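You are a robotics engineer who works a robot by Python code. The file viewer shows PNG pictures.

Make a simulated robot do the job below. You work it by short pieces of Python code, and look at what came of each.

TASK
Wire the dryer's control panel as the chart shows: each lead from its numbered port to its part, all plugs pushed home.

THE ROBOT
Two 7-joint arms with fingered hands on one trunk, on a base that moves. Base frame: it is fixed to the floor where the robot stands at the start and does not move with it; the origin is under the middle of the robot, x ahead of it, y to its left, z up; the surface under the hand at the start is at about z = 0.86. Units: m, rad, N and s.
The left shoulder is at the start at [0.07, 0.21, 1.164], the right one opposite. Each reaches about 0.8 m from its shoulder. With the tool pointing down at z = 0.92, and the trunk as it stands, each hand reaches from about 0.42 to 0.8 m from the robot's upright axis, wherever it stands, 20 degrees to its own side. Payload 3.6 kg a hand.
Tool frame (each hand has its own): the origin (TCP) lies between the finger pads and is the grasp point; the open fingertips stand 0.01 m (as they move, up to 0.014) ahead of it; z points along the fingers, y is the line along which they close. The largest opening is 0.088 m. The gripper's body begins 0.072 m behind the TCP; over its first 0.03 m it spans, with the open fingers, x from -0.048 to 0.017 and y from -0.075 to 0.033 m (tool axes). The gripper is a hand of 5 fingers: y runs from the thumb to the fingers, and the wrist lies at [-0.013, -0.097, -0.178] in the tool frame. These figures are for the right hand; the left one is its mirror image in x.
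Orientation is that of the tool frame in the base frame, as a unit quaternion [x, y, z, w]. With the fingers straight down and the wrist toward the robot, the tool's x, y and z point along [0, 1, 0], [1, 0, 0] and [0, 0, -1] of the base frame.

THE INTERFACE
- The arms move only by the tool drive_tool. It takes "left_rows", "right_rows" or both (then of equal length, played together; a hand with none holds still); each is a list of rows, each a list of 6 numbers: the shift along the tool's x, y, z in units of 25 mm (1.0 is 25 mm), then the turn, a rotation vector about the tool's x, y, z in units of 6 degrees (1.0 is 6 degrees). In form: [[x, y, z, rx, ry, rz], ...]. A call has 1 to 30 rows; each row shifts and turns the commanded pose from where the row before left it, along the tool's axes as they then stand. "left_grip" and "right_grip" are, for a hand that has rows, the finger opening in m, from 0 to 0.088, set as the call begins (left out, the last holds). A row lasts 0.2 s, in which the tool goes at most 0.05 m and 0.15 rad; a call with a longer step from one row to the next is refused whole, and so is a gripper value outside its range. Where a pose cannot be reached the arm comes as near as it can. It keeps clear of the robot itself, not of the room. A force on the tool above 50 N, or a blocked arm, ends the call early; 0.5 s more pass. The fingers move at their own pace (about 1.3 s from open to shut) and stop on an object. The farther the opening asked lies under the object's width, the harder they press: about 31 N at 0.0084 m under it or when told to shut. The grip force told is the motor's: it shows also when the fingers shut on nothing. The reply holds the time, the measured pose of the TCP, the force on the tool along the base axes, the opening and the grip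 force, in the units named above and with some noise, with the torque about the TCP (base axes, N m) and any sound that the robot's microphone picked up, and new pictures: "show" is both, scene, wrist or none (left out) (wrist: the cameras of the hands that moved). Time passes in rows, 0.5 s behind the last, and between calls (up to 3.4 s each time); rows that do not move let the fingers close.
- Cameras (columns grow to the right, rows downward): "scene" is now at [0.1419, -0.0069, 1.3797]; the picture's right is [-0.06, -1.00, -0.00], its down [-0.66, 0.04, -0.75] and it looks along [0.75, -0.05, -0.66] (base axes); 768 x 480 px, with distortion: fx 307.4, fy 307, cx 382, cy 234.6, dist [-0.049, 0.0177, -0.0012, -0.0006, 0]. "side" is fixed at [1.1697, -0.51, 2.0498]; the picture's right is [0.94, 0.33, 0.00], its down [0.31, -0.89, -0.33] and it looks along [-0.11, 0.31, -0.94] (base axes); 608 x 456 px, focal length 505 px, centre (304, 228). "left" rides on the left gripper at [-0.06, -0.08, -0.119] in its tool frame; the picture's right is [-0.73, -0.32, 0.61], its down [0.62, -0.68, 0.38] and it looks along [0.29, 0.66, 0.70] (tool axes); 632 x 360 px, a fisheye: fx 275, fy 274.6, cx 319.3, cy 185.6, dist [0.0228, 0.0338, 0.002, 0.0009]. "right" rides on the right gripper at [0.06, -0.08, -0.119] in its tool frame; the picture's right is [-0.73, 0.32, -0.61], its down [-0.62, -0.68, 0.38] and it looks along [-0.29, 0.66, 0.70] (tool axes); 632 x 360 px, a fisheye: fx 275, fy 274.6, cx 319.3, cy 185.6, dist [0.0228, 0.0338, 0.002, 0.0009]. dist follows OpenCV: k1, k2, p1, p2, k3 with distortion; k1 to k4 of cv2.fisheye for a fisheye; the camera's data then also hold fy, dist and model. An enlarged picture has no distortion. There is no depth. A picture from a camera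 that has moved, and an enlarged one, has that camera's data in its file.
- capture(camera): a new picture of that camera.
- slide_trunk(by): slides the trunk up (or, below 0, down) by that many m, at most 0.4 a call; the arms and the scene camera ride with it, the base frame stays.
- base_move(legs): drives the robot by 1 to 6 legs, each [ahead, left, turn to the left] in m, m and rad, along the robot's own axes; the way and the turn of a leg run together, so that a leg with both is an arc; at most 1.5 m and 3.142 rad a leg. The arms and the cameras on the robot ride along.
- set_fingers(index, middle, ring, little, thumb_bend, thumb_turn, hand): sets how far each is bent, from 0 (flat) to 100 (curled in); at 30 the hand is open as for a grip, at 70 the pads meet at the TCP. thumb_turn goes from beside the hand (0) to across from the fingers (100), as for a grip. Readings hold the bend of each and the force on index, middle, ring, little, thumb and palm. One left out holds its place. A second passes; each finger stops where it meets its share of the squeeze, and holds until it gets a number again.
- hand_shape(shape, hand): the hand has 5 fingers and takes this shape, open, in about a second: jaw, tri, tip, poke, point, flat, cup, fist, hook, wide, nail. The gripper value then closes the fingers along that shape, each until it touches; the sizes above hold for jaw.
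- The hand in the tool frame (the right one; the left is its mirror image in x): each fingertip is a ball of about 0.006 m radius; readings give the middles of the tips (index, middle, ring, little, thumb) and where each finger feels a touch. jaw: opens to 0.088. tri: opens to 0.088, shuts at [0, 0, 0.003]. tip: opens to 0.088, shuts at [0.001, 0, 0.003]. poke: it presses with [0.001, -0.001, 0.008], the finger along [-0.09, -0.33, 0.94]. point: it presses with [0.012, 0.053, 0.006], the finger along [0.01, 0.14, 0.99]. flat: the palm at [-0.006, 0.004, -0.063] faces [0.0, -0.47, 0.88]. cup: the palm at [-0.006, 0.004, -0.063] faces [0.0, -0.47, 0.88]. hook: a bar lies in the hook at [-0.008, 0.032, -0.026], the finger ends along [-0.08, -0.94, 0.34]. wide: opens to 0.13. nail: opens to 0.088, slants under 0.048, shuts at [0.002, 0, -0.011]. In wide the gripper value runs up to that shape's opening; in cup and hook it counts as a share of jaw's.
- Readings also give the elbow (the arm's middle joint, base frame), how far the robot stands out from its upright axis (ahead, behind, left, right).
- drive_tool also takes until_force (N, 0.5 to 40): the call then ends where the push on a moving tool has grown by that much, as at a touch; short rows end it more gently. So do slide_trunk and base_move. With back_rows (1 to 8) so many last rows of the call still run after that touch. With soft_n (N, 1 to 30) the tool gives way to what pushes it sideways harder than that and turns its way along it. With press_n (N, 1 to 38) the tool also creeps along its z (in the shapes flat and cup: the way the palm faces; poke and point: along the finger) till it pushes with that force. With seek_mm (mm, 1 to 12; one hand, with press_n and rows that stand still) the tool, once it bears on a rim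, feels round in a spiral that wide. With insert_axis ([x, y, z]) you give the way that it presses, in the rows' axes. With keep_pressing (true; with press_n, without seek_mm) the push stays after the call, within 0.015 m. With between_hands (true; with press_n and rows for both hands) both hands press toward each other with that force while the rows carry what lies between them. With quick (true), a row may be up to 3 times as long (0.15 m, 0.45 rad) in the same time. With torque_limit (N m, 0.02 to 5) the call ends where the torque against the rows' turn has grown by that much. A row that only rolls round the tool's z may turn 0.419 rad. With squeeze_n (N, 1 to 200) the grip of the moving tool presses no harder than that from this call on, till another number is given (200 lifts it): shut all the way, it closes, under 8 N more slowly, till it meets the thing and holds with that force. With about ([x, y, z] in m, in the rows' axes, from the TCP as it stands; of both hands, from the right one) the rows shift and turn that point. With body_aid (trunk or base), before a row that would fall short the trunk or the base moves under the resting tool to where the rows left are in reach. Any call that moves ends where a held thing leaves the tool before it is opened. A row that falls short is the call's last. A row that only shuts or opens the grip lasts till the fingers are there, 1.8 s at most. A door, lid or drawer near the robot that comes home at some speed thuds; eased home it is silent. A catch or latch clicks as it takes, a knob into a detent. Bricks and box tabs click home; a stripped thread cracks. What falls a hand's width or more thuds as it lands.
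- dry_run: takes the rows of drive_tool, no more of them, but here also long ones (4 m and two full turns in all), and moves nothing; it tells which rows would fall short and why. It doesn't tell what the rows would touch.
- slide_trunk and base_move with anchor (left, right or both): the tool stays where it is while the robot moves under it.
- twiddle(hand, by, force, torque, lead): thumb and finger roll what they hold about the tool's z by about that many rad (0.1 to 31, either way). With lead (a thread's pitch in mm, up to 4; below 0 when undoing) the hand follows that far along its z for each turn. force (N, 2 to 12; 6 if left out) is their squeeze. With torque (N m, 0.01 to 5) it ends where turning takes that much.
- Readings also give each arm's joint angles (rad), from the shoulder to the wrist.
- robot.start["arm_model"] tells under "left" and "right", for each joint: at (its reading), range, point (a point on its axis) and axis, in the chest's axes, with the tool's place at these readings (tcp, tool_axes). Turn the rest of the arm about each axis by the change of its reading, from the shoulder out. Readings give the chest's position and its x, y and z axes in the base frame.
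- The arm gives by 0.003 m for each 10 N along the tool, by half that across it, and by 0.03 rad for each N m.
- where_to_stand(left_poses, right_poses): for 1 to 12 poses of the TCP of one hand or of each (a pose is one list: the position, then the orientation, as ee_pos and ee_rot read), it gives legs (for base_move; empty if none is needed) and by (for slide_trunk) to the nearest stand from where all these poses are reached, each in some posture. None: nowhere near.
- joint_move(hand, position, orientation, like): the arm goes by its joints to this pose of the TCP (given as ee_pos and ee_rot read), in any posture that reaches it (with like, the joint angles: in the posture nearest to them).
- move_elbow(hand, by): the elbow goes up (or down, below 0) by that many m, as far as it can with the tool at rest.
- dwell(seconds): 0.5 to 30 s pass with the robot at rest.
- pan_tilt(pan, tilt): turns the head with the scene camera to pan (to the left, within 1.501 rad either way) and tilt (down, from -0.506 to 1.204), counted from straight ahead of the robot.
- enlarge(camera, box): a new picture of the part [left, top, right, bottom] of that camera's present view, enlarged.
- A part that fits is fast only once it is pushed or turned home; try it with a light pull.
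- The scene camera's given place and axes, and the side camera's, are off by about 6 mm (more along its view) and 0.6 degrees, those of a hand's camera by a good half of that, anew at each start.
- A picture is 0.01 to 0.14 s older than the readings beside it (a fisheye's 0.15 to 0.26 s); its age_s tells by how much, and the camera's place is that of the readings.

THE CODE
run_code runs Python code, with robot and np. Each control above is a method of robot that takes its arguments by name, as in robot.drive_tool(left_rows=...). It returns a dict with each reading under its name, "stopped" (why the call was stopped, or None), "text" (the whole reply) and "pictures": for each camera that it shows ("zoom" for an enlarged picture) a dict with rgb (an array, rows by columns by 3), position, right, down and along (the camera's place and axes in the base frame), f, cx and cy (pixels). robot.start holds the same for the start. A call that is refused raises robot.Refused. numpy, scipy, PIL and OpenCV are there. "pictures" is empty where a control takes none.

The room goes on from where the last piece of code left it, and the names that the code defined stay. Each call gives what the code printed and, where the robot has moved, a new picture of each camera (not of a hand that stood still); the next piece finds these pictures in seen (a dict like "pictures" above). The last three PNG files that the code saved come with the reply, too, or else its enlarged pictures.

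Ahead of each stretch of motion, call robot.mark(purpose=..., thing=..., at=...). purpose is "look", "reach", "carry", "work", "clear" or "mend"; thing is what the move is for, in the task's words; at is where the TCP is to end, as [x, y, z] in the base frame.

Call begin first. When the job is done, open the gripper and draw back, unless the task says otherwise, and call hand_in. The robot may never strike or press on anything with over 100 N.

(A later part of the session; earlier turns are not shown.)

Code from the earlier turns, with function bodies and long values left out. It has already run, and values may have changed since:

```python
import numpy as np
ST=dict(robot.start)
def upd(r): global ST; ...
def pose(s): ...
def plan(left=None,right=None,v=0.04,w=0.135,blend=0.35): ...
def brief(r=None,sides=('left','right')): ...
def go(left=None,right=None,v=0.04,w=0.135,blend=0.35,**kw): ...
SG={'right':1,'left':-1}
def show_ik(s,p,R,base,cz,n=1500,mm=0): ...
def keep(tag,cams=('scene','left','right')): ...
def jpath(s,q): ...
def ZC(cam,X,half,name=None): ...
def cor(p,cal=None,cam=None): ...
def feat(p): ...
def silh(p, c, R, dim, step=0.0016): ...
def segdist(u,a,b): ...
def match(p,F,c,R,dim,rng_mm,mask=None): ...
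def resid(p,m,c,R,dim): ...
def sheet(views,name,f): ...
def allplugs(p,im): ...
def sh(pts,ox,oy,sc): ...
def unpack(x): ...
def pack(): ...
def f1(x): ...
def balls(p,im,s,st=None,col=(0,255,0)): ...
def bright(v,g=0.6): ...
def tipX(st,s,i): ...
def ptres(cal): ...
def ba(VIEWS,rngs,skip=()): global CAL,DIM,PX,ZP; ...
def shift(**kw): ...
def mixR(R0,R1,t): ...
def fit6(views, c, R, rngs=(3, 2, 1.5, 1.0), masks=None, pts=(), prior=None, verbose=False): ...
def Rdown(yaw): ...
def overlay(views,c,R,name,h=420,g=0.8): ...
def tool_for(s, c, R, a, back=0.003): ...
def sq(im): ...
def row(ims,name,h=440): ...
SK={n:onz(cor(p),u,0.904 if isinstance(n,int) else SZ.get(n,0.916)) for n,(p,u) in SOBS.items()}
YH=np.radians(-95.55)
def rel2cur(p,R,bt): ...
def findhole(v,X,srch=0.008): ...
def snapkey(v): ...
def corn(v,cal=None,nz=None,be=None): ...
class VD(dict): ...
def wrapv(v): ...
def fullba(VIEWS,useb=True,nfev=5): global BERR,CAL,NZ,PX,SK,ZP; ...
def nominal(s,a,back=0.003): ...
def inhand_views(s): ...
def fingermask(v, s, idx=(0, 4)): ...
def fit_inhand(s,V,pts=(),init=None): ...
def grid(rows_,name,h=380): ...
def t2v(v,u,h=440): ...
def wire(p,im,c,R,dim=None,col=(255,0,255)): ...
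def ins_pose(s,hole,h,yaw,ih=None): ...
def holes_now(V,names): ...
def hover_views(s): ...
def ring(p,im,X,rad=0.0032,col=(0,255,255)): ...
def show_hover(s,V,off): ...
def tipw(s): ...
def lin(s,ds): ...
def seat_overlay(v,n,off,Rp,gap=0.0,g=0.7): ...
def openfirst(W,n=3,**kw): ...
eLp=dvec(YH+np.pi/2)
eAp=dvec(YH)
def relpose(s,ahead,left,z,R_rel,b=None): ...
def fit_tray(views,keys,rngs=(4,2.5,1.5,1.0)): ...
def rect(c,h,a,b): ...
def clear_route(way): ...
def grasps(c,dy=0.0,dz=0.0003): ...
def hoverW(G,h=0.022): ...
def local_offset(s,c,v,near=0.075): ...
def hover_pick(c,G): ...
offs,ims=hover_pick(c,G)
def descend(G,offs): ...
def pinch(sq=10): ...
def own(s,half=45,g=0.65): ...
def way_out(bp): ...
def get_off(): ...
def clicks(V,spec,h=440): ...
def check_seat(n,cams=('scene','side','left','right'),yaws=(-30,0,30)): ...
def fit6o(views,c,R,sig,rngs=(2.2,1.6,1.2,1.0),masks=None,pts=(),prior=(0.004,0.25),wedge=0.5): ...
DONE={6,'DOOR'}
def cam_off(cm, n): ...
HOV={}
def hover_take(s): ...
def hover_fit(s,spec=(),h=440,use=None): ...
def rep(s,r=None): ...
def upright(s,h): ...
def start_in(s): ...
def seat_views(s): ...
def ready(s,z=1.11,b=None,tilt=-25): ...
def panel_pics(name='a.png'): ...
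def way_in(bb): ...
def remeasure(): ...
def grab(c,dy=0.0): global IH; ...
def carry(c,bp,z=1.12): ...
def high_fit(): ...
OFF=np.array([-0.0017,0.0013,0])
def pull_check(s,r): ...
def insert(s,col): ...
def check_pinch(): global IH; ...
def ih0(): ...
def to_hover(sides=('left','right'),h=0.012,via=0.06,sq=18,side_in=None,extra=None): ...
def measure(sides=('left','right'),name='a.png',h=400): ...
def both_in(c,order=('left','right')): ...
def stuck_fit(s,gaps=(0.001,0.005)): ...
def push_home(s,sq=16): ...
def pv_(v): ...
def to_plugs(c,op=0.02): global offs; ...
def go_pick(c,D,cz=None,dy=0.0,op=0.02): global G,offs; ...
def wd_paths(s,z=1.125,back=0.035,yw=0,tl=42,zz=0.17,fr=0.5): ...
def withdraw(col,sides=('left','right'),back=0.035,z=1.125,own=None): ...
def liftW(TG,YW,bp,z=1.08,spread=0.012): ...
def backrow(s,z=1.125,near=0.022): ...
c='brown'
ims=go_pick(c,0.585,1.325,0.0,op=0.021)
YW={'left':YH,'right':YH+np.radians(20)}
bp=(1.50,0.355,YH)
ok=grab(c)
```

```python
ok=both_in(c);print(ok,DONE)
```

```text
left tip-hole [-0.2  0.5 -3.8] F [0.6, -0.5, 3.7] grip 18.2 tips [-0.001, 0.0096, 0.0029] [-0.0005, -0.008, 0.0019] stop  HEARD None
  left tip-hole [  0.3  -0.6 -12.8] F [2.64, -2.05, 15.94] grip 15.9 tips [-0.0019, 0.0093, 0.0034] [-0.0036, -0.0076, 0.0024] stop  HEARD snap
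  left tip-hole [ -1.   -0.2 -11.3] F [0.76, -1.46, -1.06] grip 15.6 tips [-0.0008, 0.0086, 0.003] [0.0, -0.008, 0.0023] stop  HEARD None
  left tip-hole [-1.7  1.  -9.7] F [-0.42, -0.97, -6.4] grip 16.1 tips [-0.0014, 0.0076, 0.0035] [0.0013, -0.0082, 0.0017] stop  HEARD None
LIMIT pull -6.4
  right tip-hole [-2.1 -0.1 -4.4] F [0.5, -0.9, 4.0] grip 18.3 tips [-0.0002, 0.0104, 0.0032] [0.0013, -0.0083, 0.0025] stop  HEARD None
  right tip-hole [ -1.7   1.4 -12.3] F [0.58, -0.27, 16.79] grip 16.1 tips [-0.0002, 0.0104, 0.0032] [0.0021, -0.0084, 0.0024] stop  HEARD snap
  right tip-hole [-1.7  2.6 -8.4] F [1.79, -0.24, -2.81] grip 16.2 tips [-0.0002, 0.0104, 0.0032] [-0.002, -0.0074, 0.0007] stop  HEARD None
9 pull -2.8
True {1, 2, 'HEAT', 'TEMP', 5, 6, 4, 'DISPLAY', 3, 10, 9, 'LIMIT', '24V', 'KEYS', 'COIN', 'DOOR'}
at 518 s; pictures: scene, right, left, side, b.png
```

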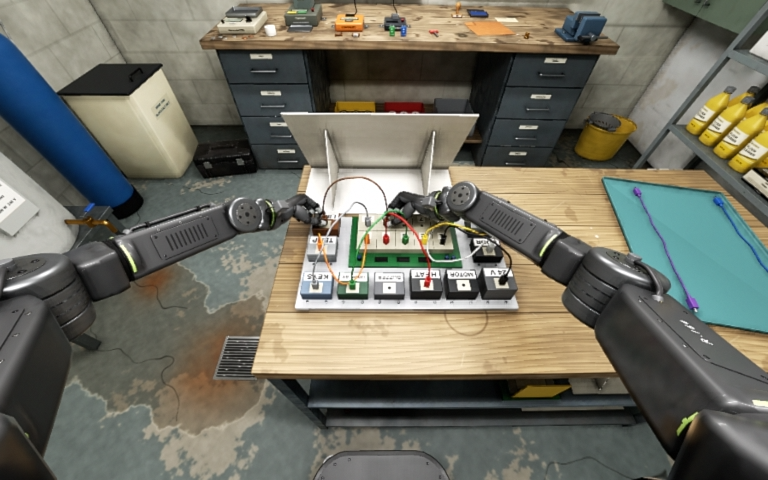

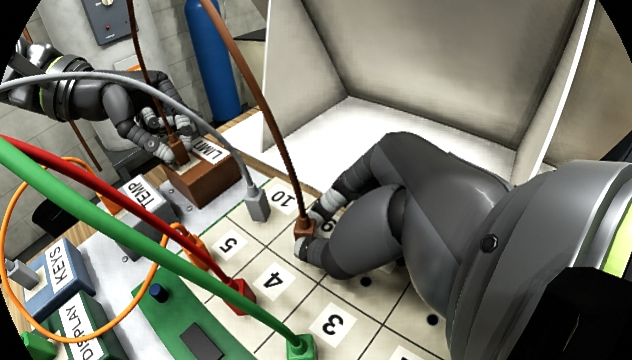

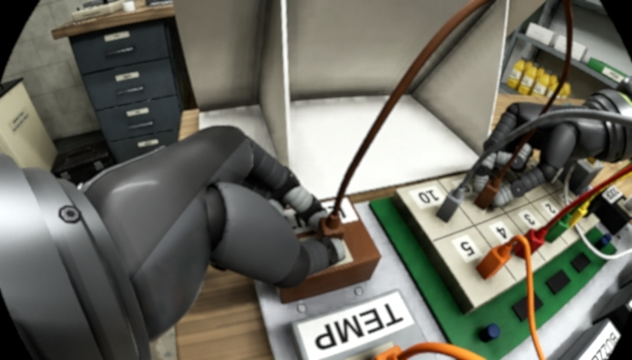

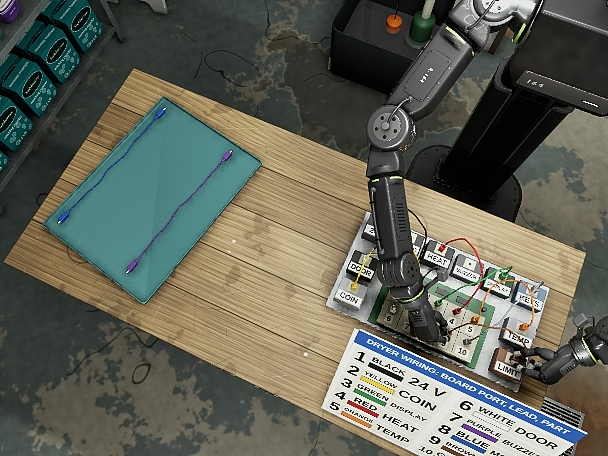

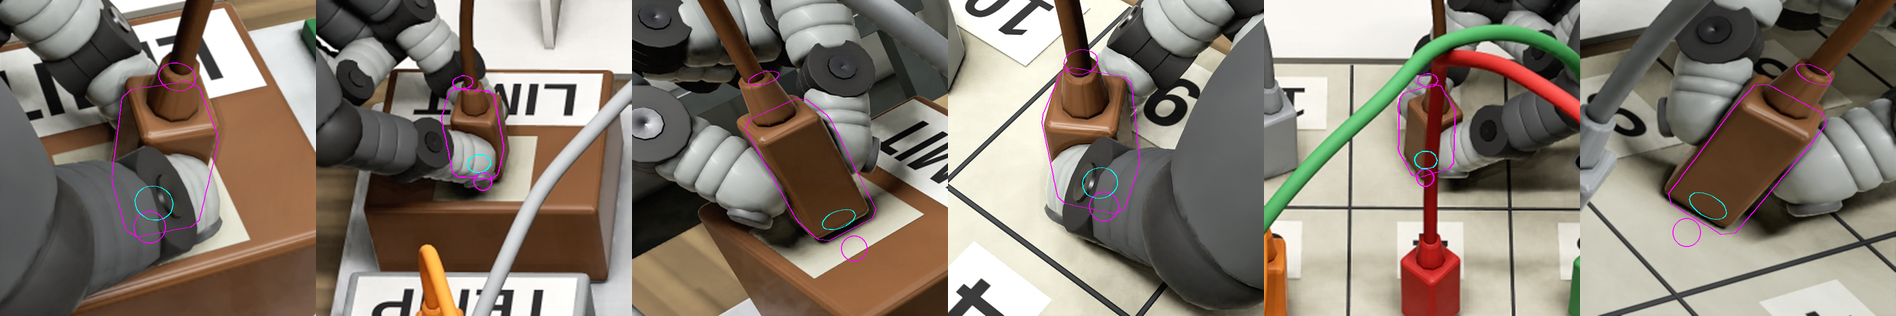

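```python
withdraw(c,own={s:backrow(s) for s in SG});panel_pics('a.png');ims=remeasure()
gv=[ZC('scene',np.array([1.29,-0.37,0.98]),60),ZC('left',np.array([1.29,-0.37,0.98]),70),ZC('right',np.array([1.29,-0.37,0.98]),110)]
grid([[bright(v,1.1) for v in gv]],'b.png',600)
```

```text
left pos [ 1.605  -0.2274  1.1275] F [0.0, 0.5, 0.8] open 0.0253 grip 0.0 ff [0.0, 0.0, 0.0, 0.0, 0.0, 0.0] q [1.784, 0.979, -1.758, 1.831, 1.379, -0.82, 1.11]
right pos [ 1.2666 -0.197   1.1264] F [-0.1, 0.8, 0.7] open 0.0244 grip 0.1 ff [0.1, 0.0, 0.0, 0.1, 0.0, 0.0] q [1.667, 1.012, -1.609, 1.834, 1.356, -0.873, 1.059]
t 522.9 base [1.4867, 0.3648, -1.657] chest [1.4891, 0.3602, 1.2566]
('right', 'blue') moved [-0. -0.] hd -106.5; ('right', 'purple') moved [-0.  0.] hd -105.4; ('left', 'blue') moved [-0. -0.] hd 72.9; ('left', 'purple') moved [-0.  0.] hd 73.1;
at 523 s; pictures: scene, right, left, side, a.png, b.png
```

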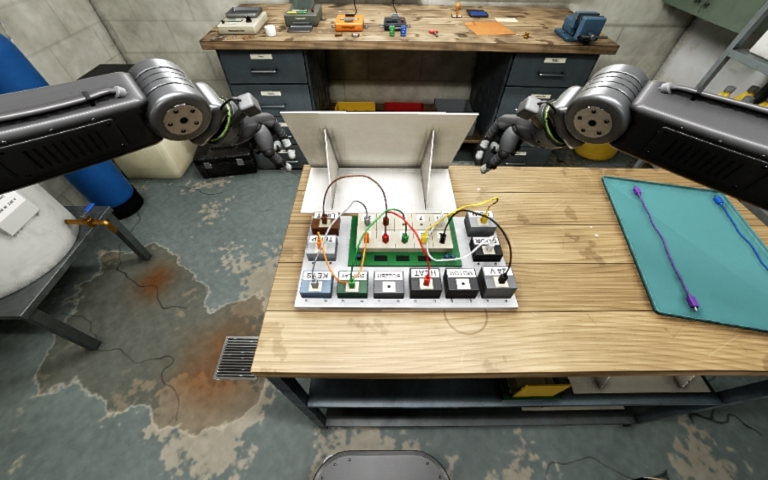

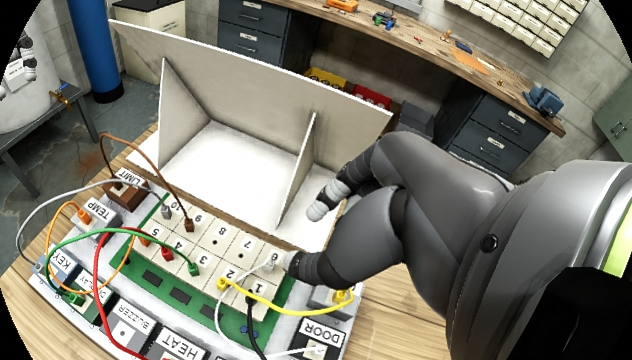

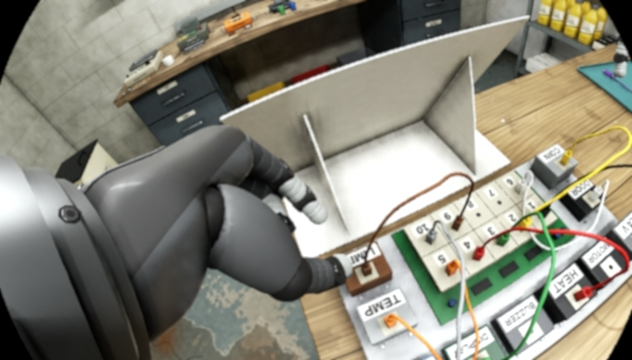

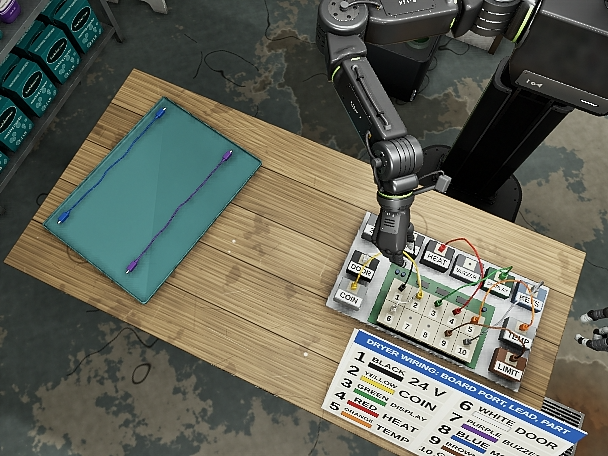

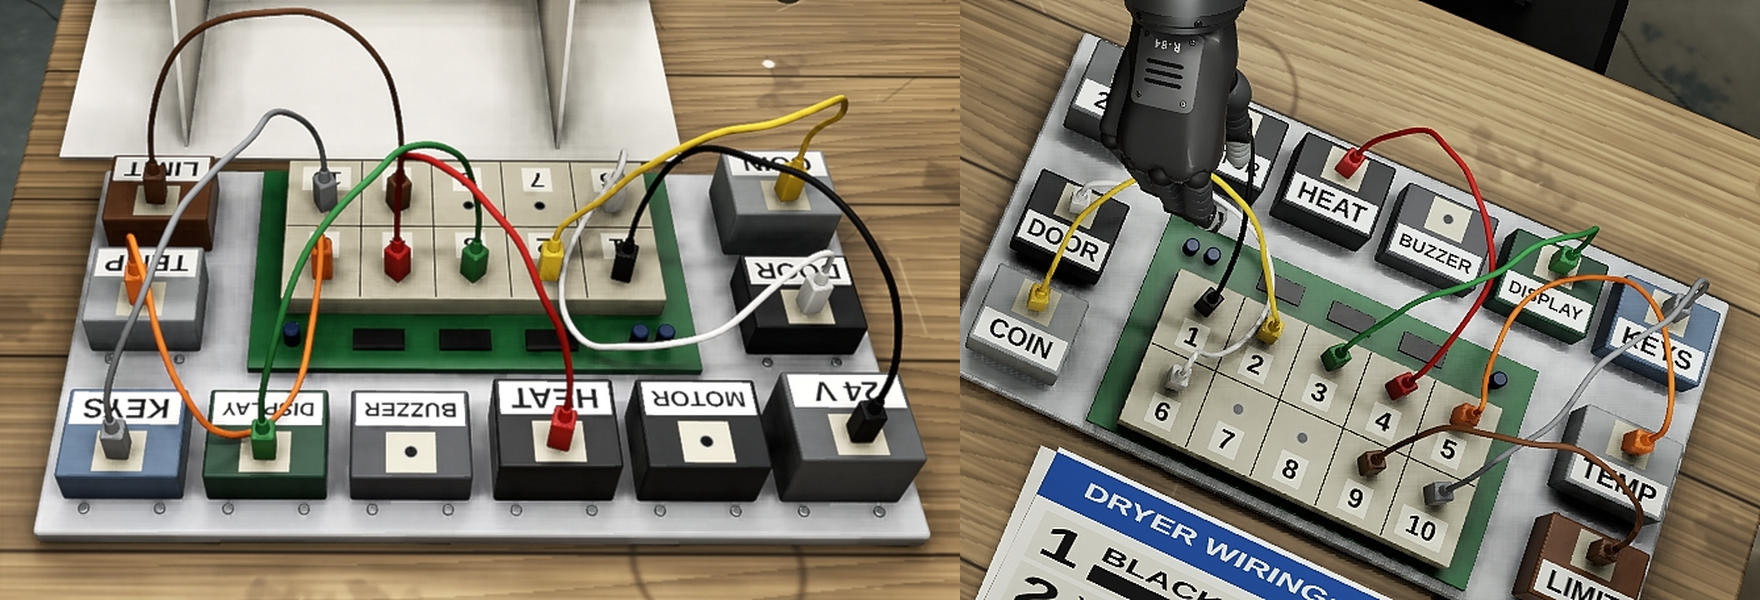

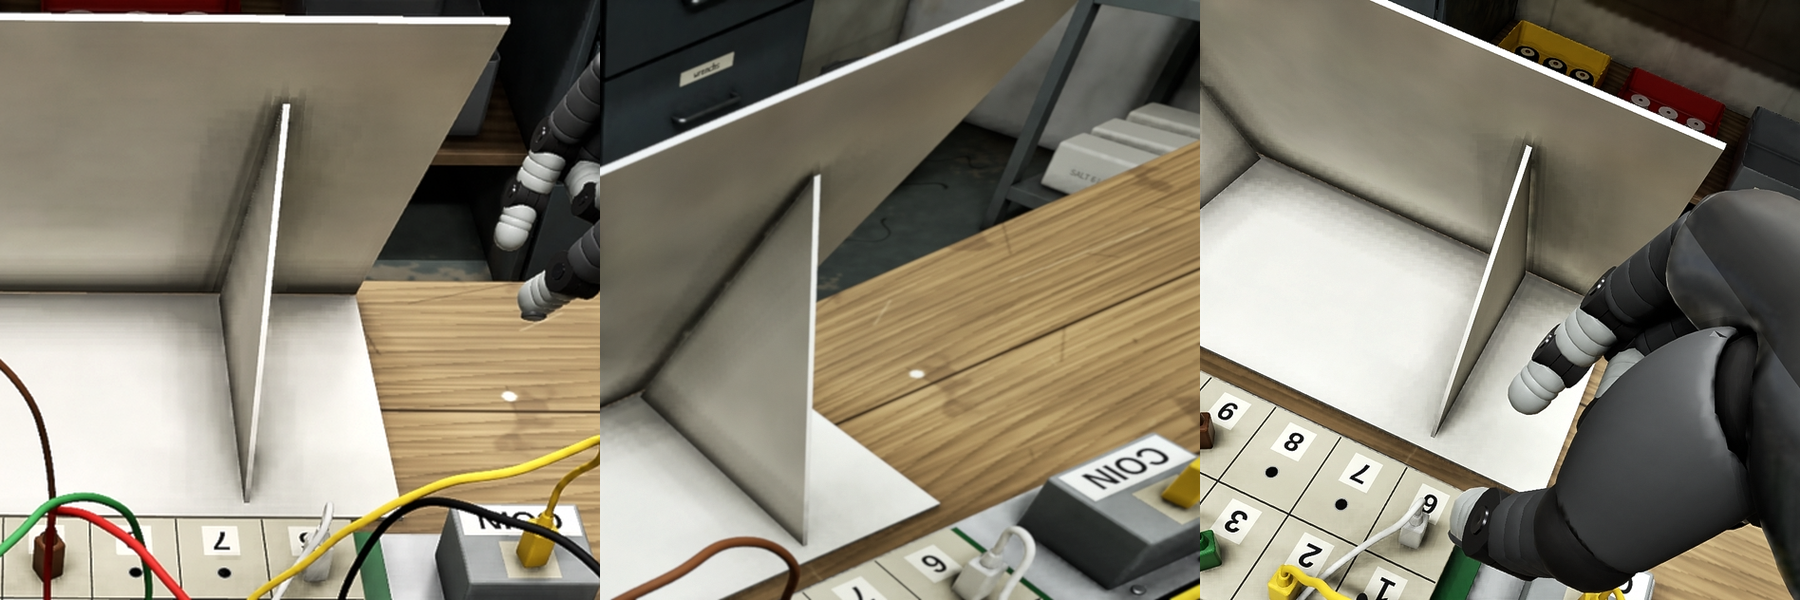

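```python
def tri2(V,U,h):
    A=np.zeros((3,3));b=np.zeros(3)
    for v,u in zip(V,U):
        p=cor(v);uu=t2v(v,u,h);d=p['along']+p['right']*(uu[0]-p['cx'])/p['f']+p['down']*(uu[1]-p['cy'])/p['f'];d/=np.linalg.norm(d)
        M=np.eye(3)-np.outer(d,d);A+=M;b+=M@p['position']
    return np.linalg.solve(A,b)
gf=tri2(gv,[(247,502),(205,545),(234,436)],600);gt=tri2(gv,[(287,104),(217,175),(328,146)],600);ce=tri2([gv[0],gv[2]],[(509,19),(525,146)],600)
print(gf.round(3),gt.round(3),ce.round(3))
IH=ih0()
# rough hull of the pinching hand (right; tool frame)
HULL=np.array([[0.012,0.035,-0.015],[0.015,0.047,-0.035],[0.015,0.035,-0.06],[-0.012,0.04,-0.03],[-0.03,0.038,-0.035],[-0.048,0.033,-0.045],[-0.048,0.033,-0.075],[0.017,0.033,-0.075],[-0.048,0.02,-0.1]])
for y_ in(20,25,30):
    p,R=ins_pose('right',SK[7]+OFF,-0.014,YH+np.radians(y_));P=p+HULL@R.T
    d=[np.linalg.norm(np.cross(x-gf,(gt-gf)/np.linalg.norm(gt-gf))) for x in P];print(y_,np.round(d,3))
    F=p+np.array(ST['right_fingertips'])@R.T;print('  tips-port6',((F[1:4]-SK[6]-OFF)*1000).round(0).tolist())
for b_,cz in[((1.41,0.355,YH),1.255),((1.41,0.37,YH),1.24),((1.43,0.36,YH),1.255)]:
  for s,n,y_ in(('right',7,28),('left','BUZZER',10)):
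    p,R=ins_pose(s,SK[n],-0.014,YH+np.radians(y_));print(b_[:2],s,y_);show_ik(s,p,R,b_,cz,300,0.35)
```

```text
[ 1.308 -0.34   0.859] [ 1.304 -0.398  1.066] [ 1.225 -0.354  1.129]
20 [0.071 0.059 0.064 0.049 0.043 0.048 0.061 0.066 0.084]
  tips-port6 [[10.0, -10.0, 37.0], [-5.0, -10.0, 33.0], [-16.0, -13.0, 31.0]]
25 [0.073 0.062 0.063 0.049 0.04  0.042 0.053 0.064 0.075]
  tips-port6 [[11.0, -13.0, 37.0], [-4.0, -15.0, 33.0], [-14.0, -18.0, 31.0]]
30 [0.076 0.065 0.063 0.049 0.038 0.036 0.045 0.062 0.067]
  tips-port6 [[12.0, -16.0, 37.0], [-3.0, -19.0, 33.0], [-13.0, -24.0, 31.0]]
(1.41, 0.355) right 28
   elbow [1.12 0.05 1.11] m 0.59 [ 1.01  0.26 -1.13  0.75  1.9  -0.82 -0.26]
   elbow [1.11 0.02 1.17] m 0.49 [ 1.32  0.26 -2.03  0.75 -0.15  0.62  2.52]
   elbow [1.12 0.02 1.18] m 0.45 [ 1.35  0.25 -2.11  0.75 -0.03  0.61  2.46]
   elbow [1.11 0.04 1.12] m 0.67 [ 1.1   0.29 -1.39  0.75  2.17 -0.74 -0.32]
   elbow [1.11 0.04 1.13] m 0.62 [ 1.12  0.29 -1.45  0.75  2.24 -0.72 -0.34]
(1.41, 0.355) left 10
   elbow [1.74 0.24 0.97] m 0.39 [-0.05  0.45 -0.4   2.12  0.38 -0.93  1.02]
   elbow [1.79 0.2  1.01] m 0.39 [ 0.11  0.68 -0.65  2.12  0.3  -0.84  1.36]
   elbow [1.82 0.14 1.07] m 0.39 [ 0.43  0.88 -1.07  2.12  0.16 -0.76  1.79]
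   elbow [1.83 0.12 1.09] m 0.39 [ 0.57  0.92 -1.24  2.12  0.11 -0.75  1.94]
   elbow [1.83 0.09 1.13] m 0.39 [ 0.89  0.95 -1.6   2.12 -0.   -0.74  2.22]
   elbow [1.81 0.05 1.18] m 0.39 [ 1.27  0.89 -2.06  2.12 -0.15 -0.76  2.59]
(1.41, 0.37) right 28
   elbow [1.13 0.06 1.1 ] m 0.53 [ 1.05  0.2  -1.06  0.64  1.86 -0.89 -0.29]
   elbow [1.13 0.03 1.16] m 0.48 [ 1.35  0.2  -2.07  0.64 -0.09  0.69  2.52]
   elbow [1.13 0.05 1.12] m 0.60 [ 1.13  0.23 -1.36  0.64  2.18 -0.8  -0.34]
   elbow [1.12 0.04 1.13] m 0.38 [ 1.22  0.24 -1.63  0.64  2.49 -0.74 -0.42]
(1.41, 0.37) left 10
   elbow [1.76 0.22 0.97] m 0.40 [ 0.07  0.54 -0.49  2.11  0.4  -0.94  1.14]
   elbow [1.81 0.18 1.02] m 0.40 [ 0.29  0.78 -0.81  2.11  0.31 -0.83  1.52]
   elbow [1.82 0.15 1.06] m 0.40 [ 0.48  0.88 -1.05  2.11  0.24 -0.78  1.75]
   elbow [1.83 0.13 1.08] m 0.40 [ 0.61  0.91 -1.21  2.11  0.2  -0.76  1.88]
   elbow [1.83 0.09 1.13] m 0.40 [ 1.03  0.94 -1.7   2.11  0.05 -0.73  2.26]
(1.43, 0.36) right 28
   elbow [1.14 0.05 1.11] m 0.54 [ 1.01  0.26 -1.07  0.68  1.9  -0.88 -0.32]
   elbow [1.13 0.03 1.17] m 0.52 [ 1.32  0.26 -2.04  0.68 -0.11  0.68  2.48]
   elbow [1.13 0.05 1.12] m 0.62 [ 1.1   0.29 -1.35  0.68  2.19 -0.8  -0.38]
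   elbow [1.13 0.05 1.13] m 0.63 [ 1.11  0.29 -1.38  0.68  2.23 -0.79 -0.39]
(1.43, 0.36) left 10
   elbow [1.75 0.23 0.97] m 0.42 [ 0.02  0.45 -0.49  2.09  0.32 -0.94  1.11]
   elbow [1.81 0.17 1.02] m 0.42 [ 0.28  0.72 -0.86  2.09  0.22 -0.84  1.56]
   elbow [1.83 0.14 1.05] m 0.42 [ 0.45  0.81 -1.07  2.09  0.16 -0.81  1.77]
   elbow [1.83 0.12 1.08] m 0.42 [ 0.6   0.85 -1.25  2.09  0.11 -0.79  1.93]
   elbow [1.83 0.08 1.13] m 0.42 [ 0.96  0.88 -1.67  2.09 -0.01 -0.78  2.28]
at 523 s; pictures: none, as the robot has not moved
```

```python
for b_,cz in[((1.41,0.355,YH),1.255),((1.39,0.355,YH),1.255)]:
    p,R=ins_pose('left',SK['BUZZER'],-0.014,YH-np.radians(20));show_ik('left',p,R,b_,cz,300,0.35);print()
c='purple';ims=go_pick(c,0.655,1.255,0.0,op=0.021);grid([ims],'a.png',500)
```

```text
elbow [1.78 0.16 1.02] m 0.56 [ 0.26  0.68 -0.58  1.88  1.17 -0.85  0.4 ]
   elbow [1.8  0.15 1.04] m 0.63 [ 0.32  0.74 -0.68  1.88  1.19 -0.78  0.45]
   elbow [1.82 0.12 1.08] m 0.63 [ 0.53  0.87 -0.99  1.88  1.25 -0.59  0.56]
   elbow [1.83 0.09 1.13] m 0.63 [ 0.85  0.95 -1.41  1.88  1.27 -0.37  0.71]
   elbow [1.82 0.05 1.18] m 0.63 [ 1.25  0.93 -1.92  1.88  1.05 -0.14  1.1 ]
   elbow [1.82 0.13 1.07] m 0.40 [ 0.49  0.85 -0.93  1.88 -1.9   0.62 -2.6 ]
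   elbow [1.83 0.07 1.15] m 0.63 [ 1.06  0.95 -1.67  1.88 -1.91  0.25 -2.3 ]
   elbow [1.82 0.06 1.18] m 0.63 [ 1.22  0.93 -1.88  1.88 -2.04  0.16 -2.11]

   elbow [1.77 0.17 1.02] m 0.53 [ 0.2   0.69 -0.5   1.88  1.22 -0.89  0.33]
   elbow [1.79 0.16 1.04] m 0.63 [ 0.29  0.78 -0.65  1.88  1.26 -0.77  0.38]
   elbow [1.81 0.13 1.09] m 0.63 [ 0.53  0.93 -1.    1.88  1.34 -0.55  0.48]
   elbow [1.82 0.1  1.13] m 0.63 [ 0.79  0.99 -1.33  1.88  1.39 -0.39  0.56]
   elbow [1.81 0.06 1.19] m 0.61 [ 1.28  0.97 -1.96  1.88  1.36 -0.11  0.78]
   elbow [1.81 0.05 1.21] m 0.45 [ 1.39  0.94 -2.11  1.88 -2.12  0.04 -1.96]

[ 0.101  0.002 -0.288] {'leg': 0.083, 'tub': 0.169, 'shelf': 0.081, 'top': 0.065}
None [0.1205, -0.0159, -0.252] None
left pos [ 0.7818 -0.0137  0.8935] F [0.6, 0.0, -0.7] open 0.0212 grip 0.1 ff [0.0, 0.1, 0.1, 0.1, 0.0, 0.1] q [1.447, 0.15, -2.213, 1.127, 0.726, -1.288, 1.143]
right pos [ 0.6787 -0.3524  0.8953] F [0.1, 0.8, -0.6] open 0.0196 grip 0.2 ff [0.0, 0.0, 0.1, 0.0, 0.0, 0.0] q [1.4, 0.23, -2.094, 1.19, 0.649, -1.388, 1.129]
t 536.5 base [0.1205, -0.0159, -0.252] chest [0.1258, -0.018, 1.2569]
left offset [ 0.2  1.1 -0.2] to go [ -1.3   1.6 -21.1]
right offset [ 0.  -0.9 -0.1] to go [ -0.6  -3.5 -22.7]
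{'right': ([-0.0002, 0.0154, 0.003], [0.0003, -0.0171, 0.0028]), 'left': ([0.0, 0.0161, 0.003], [-0.0006, -0.0174, 0.0011])}
at 537 s; pictures: scene, right, left, side, a.png
```

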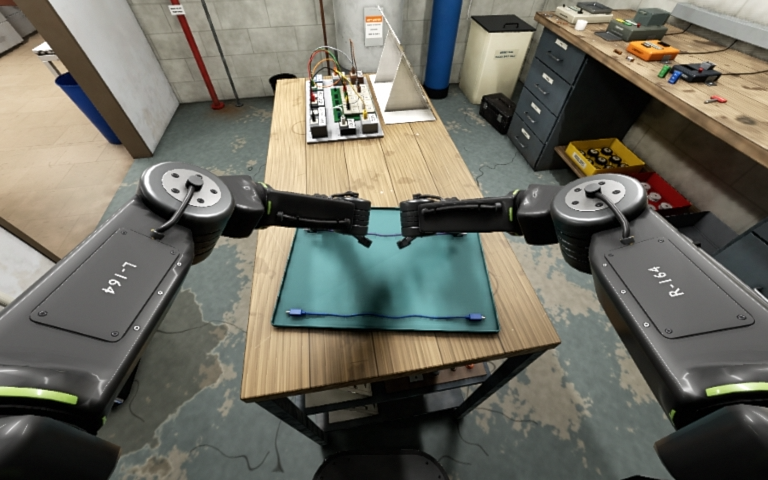

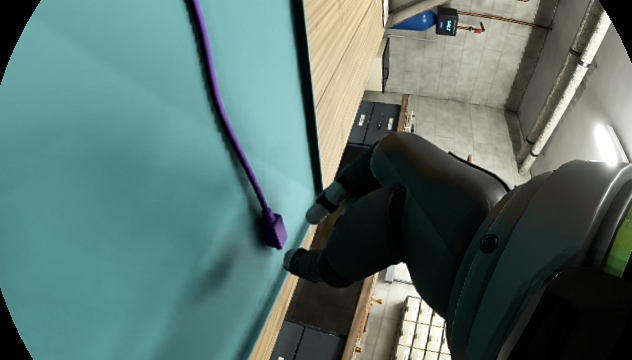

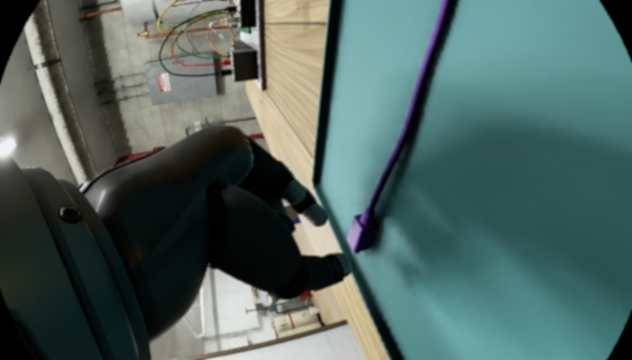

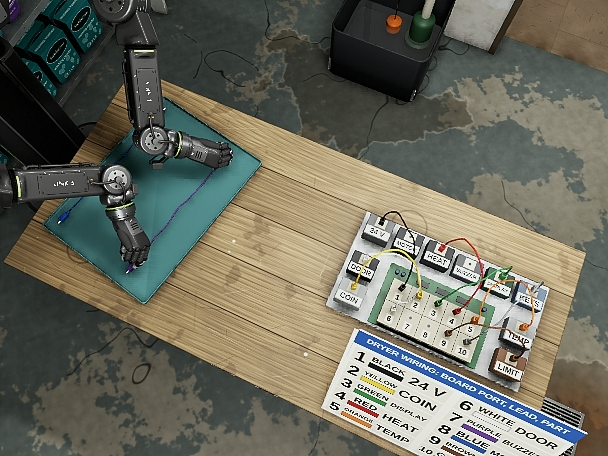

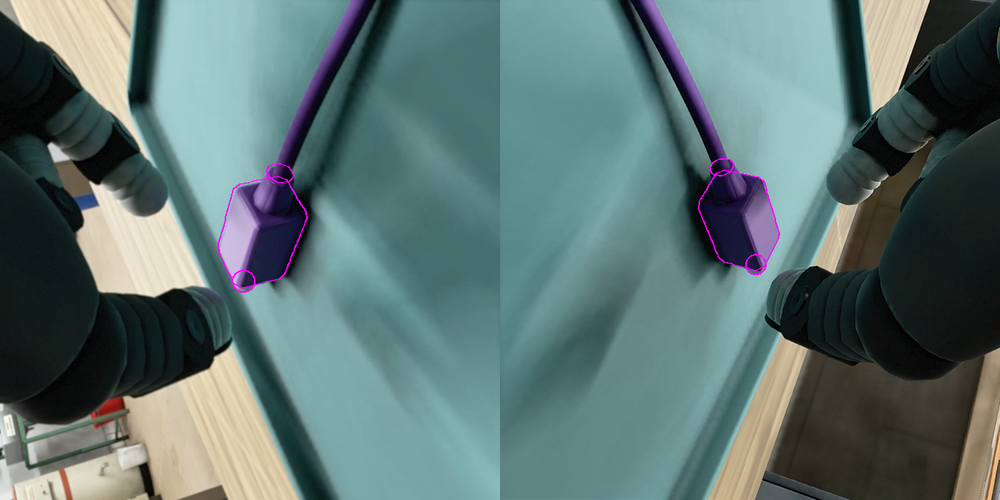

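```python
TG={'left':'BUZZER','right':7};YW={'left':YH-np.radians(20),'right':YH+np.radians(28)};bp=(1.405,0.352,YH)
for s in SG: offs[s][2]+=0.0007
ok=grab(c);print(ok)
if ok:
    carry(c,bp,1.13);IH=ih0();panel_pics('a.png')
    for s in SG: print(s,ST[s+'_fingertips'][0],ST[s+'_fingertips'][4],pose(s)[0].round(3))
```

```text
right left to go [ 0.4  1.6 -0.8] F [-0.3, 0.3, 0.3] ff [0.0, 0.0, 0.1, 0.0, 0.1, 0.1]
left left to go [ 0.3 -2.  -1.6] F [0.1, 0.6, 0.3] ff [0.0, 0.1, 0.0, 0.0, 0.0, 0.0]
stop None
right open 0.007 grip 10.0 tips [0.0003, 0.0097, 0.0037] [-0.0001, -0.0092, 0.0021] F [-0.07, -0.24, 0.93]
left open 0.01 grip 9.7 tips [-0.001, 0.0093, 0.0032] [-0.0003, -0.0102, 0.0027] F [0.15, -0.11, 0.31]
True
left pos [ 0.5701 -0.0385  1.1277] F [0.7, 0.1, -1.7] open 0.0101 grip 9.6 ff [8.9, 0.0, 0.1, 0.0, 9.0, 0.0] q [1.719, 1.161, -1.765, 2.211, 1.623, -0.548, 0.929]
right pos [ 0.6907 -0.1772  1.1278] F [-0.4, -0.1, 0.3] open 0.0076 grip 10.3 ff [9.8, 0.1, 0.0, 0.0, 9.8, 0.1] q [1.443, 0.59, -1.384, 1.398, 1.902, -0.831, 0.398]
t 545.1 base [0.1205, -0.0159, -0.252] chest [0.124, -0.0162, 1.2593]
{'leg': 0.068, 'tub': 0.167, 'shelf': 0.086, 'top': 0.049}
None [1.4141, 0.3384, -1.674] None
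right [0.0036, 0.0085, 0.0034] [0.0011, -0.0097, 0.0033] [ 1.34  -0.247  1.129]
left [-0.001, 0.0093, 0.0032] [-0.0001, -0.0096, 0.0021] [ 1.457 -0.107  1.128]
at 555 s; pictures: scene, right, left, side, a.png
```

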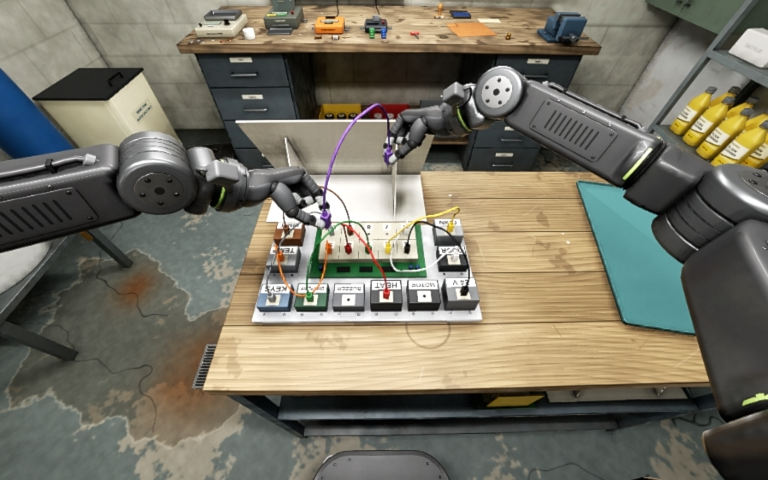

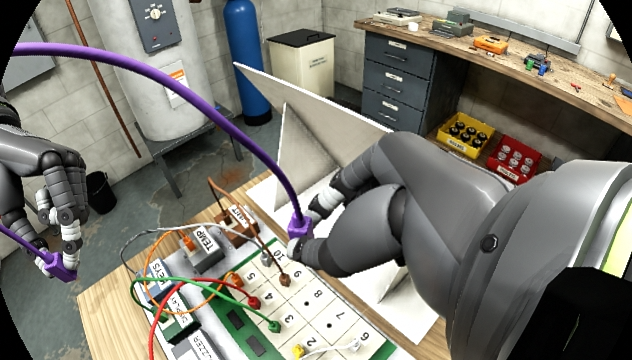

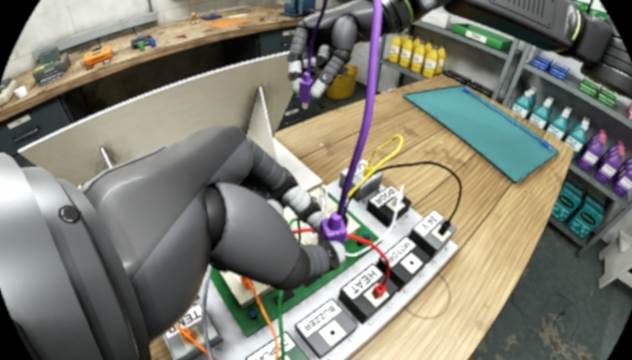

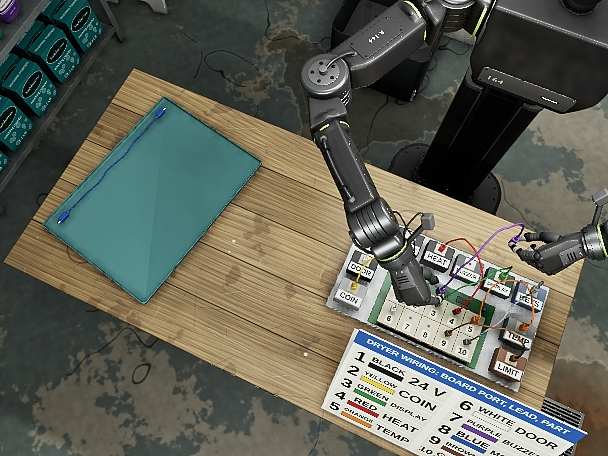

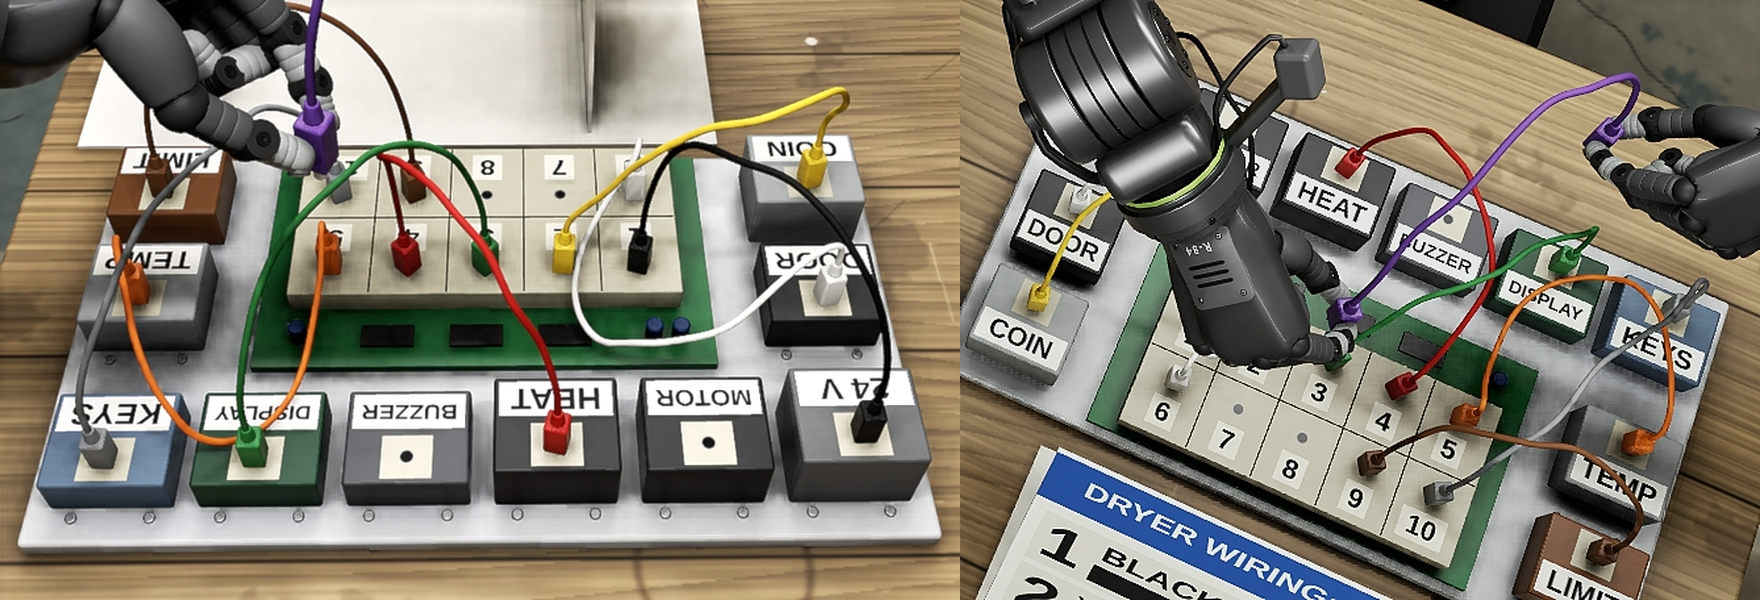

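```python
XB=SK['BUZZER']+OFF;X7=SK[7]+OFF
W={'right':[ins_pose('right',X7-0.004*eAp,0.12,YW['right']),ins_pose('right',X7+0.004*eAp,0.05,YW['right']),ins_pose('right',X7,0.012,YW['right'])],
   'left':[ins_pose('left',XB-0.045*eAp-0.008*eLp,0.14,YW['left']),ins_pose('left',XB-0.045*eAp-0.008*eLp,0.06,YW['left']),ins_pose('left',XB-0.008*eAp,0.028,YW['left']),ins_pose('left',XB,0.012,YW['left'])]}
d=robot.dry_run(**plan(**W,v=0.025))['text'];print(d[:200]);assert d.startswith('every')
r=go(**W,v=0.025,squeeze_n=18,until_force=6);brief(r);measure(h=500)
```

```text
every row is in reach
left fingertips at the last pose, as now bent (base frame): [[1.436, -0.101, 0.933], [1.477, -0.11, 0.967], [1.491, -0.114, 0.962], [1.501, -0.116, 0.958], [1.445, -0.084, 0.933]
left pos [ 1.441  -0.0942  0.9339] F [0.8, -0.1, -0.4] open 0.0055 grip 17.9 ff [17.0, 0.0, 0.1, 0.1, 17.1, 0.0] q [1.267, 0.991, -1.892, 2.019, 0.827, -0.22, 1.328]
right pos [ 1.3385 -0.2632  0.9309] F [0.2, 0.4, 0.1] open 0.0055 grip 17.5 ff [17.3, 0.0, 0.1, 0.0, 17.5, 0.0] q [1.072, 0.41, -1.306, 1.018, 1.955, -0.721, -0.093]
t 564.8 base [1.414, 0.3385, -1.674] chest [1.4121, 0.3378, 1.2574]
left BUZZER tip-hole [ 0.9 -0.3 11.7] axis [ 0.055 -0.075 -0.996] ih [-1.1 -0.   5.6] cost 1.7 offs [('left', [-2.6, 0.6], 2), ('scene', [-3.0, 2.8], 1), ('right', [-2.9, 2.1], 2)] [[0.1, 0.1], [0.1, 0.0], [0.1, -0.1]]
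right 7 tip-hole [ 0.2 -0.6 13. ] axis [-0.033 -0.057 -0.998] ih [ 0.  -3.5  4.3] cost 2.1 offs [('right', [-2.5, 3.0], 1), ('scene', [-1.7, 1.3], 0), ('left', [-3.4, 0.8], 1)] [[0.1, 0.0], [-1.0, -0.8], [0.2, 0.2]]
at 565 s; pictures: scene, right, left, side, a.png
```

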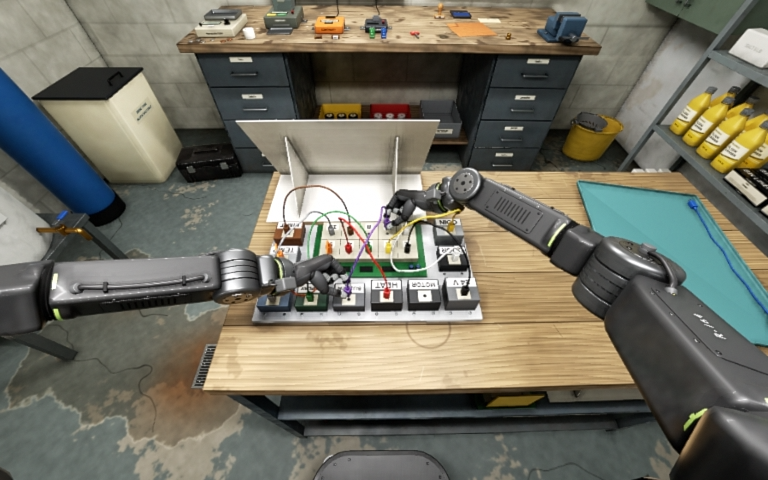

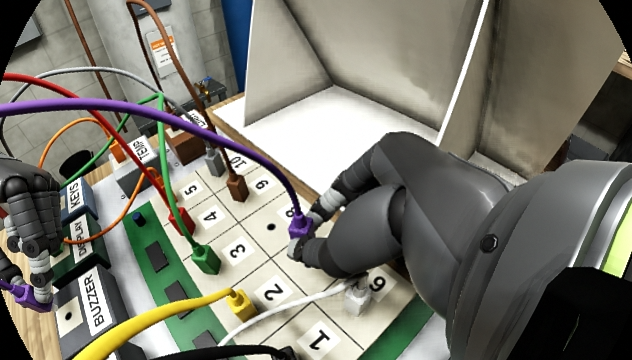

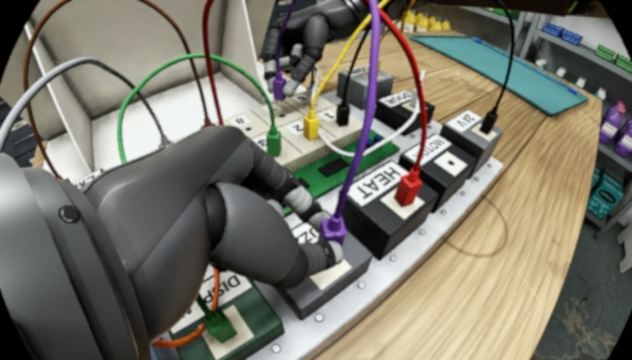

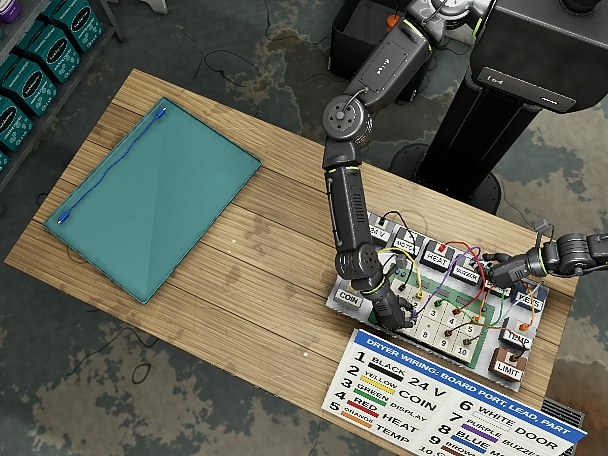

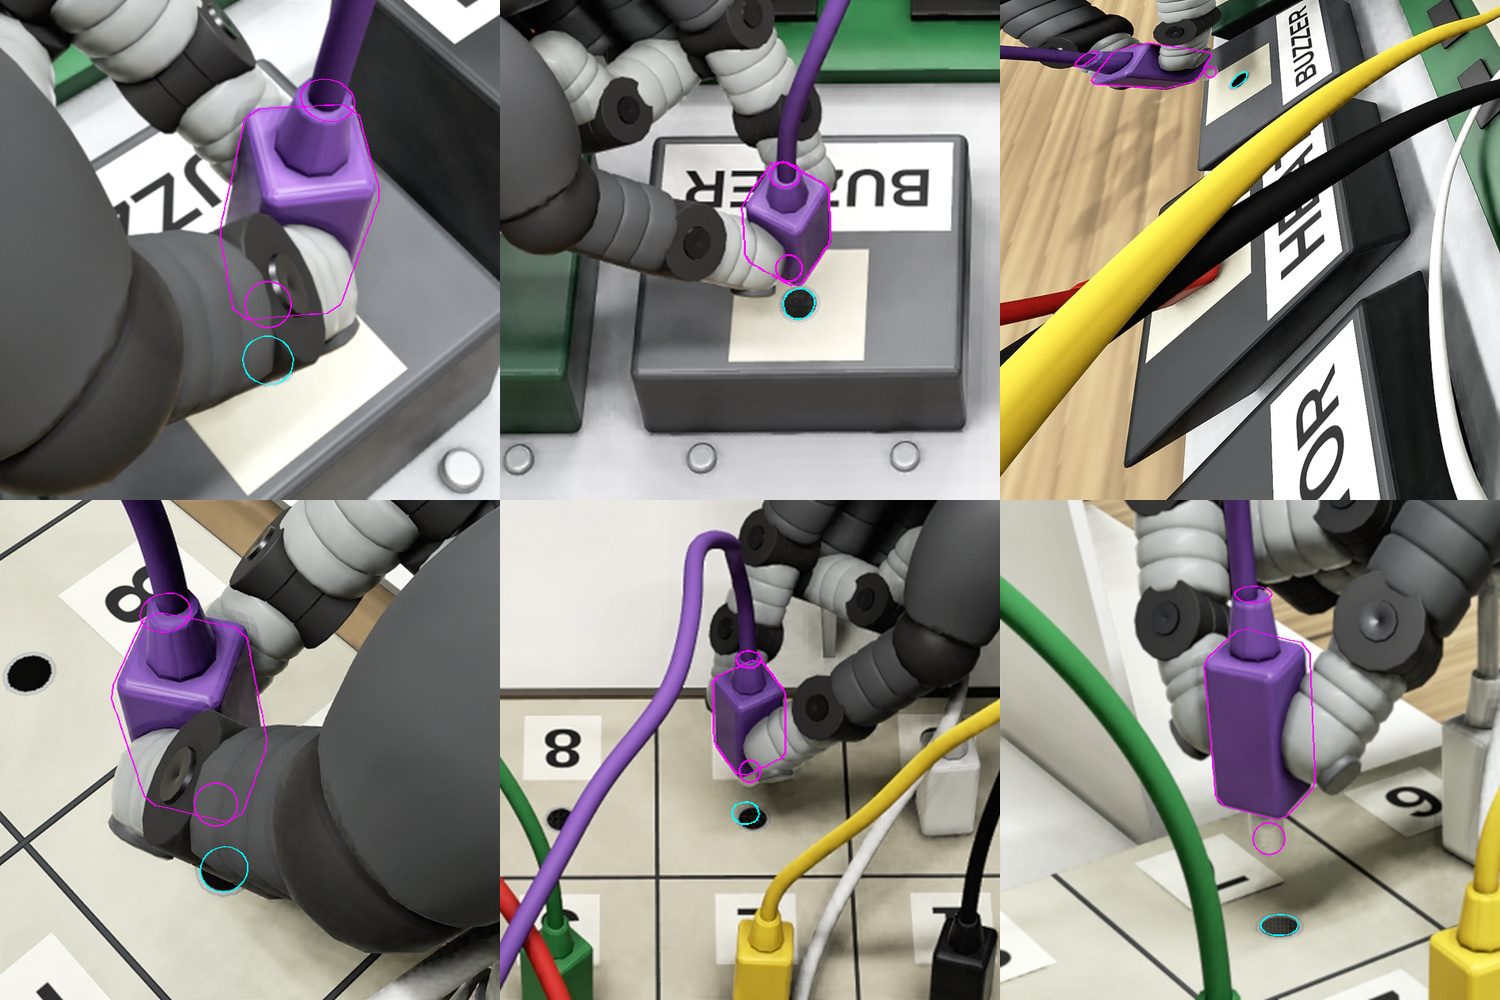

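```python
HOV['right'][1]['off']=np.array([-0.0032,0.0027,0]);HOV['right'][1]['nh']=1
_=hover_fit('right')
ok=both_in(c);print(ok,DONE)
```

```text
right 7 tip-hole [ 0.7 -0.7 13.1] axis [-0.03  -0.058 -0.998] ih [ 0.3 -3.2  4.5] cost 1.6 offs [('right', [-2.5, 3.0], 1), ('scene', [-3.2, 2.7], 1), ('left', [-3.4, 0.8], 1)] [[-0.0, -0.0], [0.1, -0.2], [-0.0, 0.2]]
  left tip-hole [ 1.7 -0.3 -2.6] F [-0.1, -0.5, 4.0] grip 18.1 tips [-0.0014, 0.0088, 0.0041] [0.0012, -0.0091, 0.0023] stop  HEARD None
  left tip-hole [  2.3   0.2 -12.2] F [2.02, -4.01, 18.1] grip 16.3 tips [-0.0023, 0.0087, 0.004] [-0.0014, -0.0095, 0.0024] stop  HEARD snap
  left tip-hole [ 1.7  1.  -8.2] F [-0.52, -2.43, -4.55] grip 15.5 tips [-0.0029, 0.0095, 0.0045] [0.0018, -0.0089, 0.0023] stop  HEARD None
BUZZER pull -4.5
  right tip-hole [-1.2  0.9 -0.4] F [1.5, 1.1, 1.8] grip 18.2 tips [0.0011, 0.0085, 0.0034] [-0.0014, -0.0099, 0.0018] stop stopped in row 6 (righ HEARD None
NOT IN HOLE
False {1, 2, 'HEAT', 'TEMP', 5, 6, 4, 'DISPLAY', 3, 10, 9, 'LIMIT', 'BUZZER', '24V', 'KEYS', 'COIN', 'DOOR'}
at 572 s; pictures: scene, right, left, side, b.png
```

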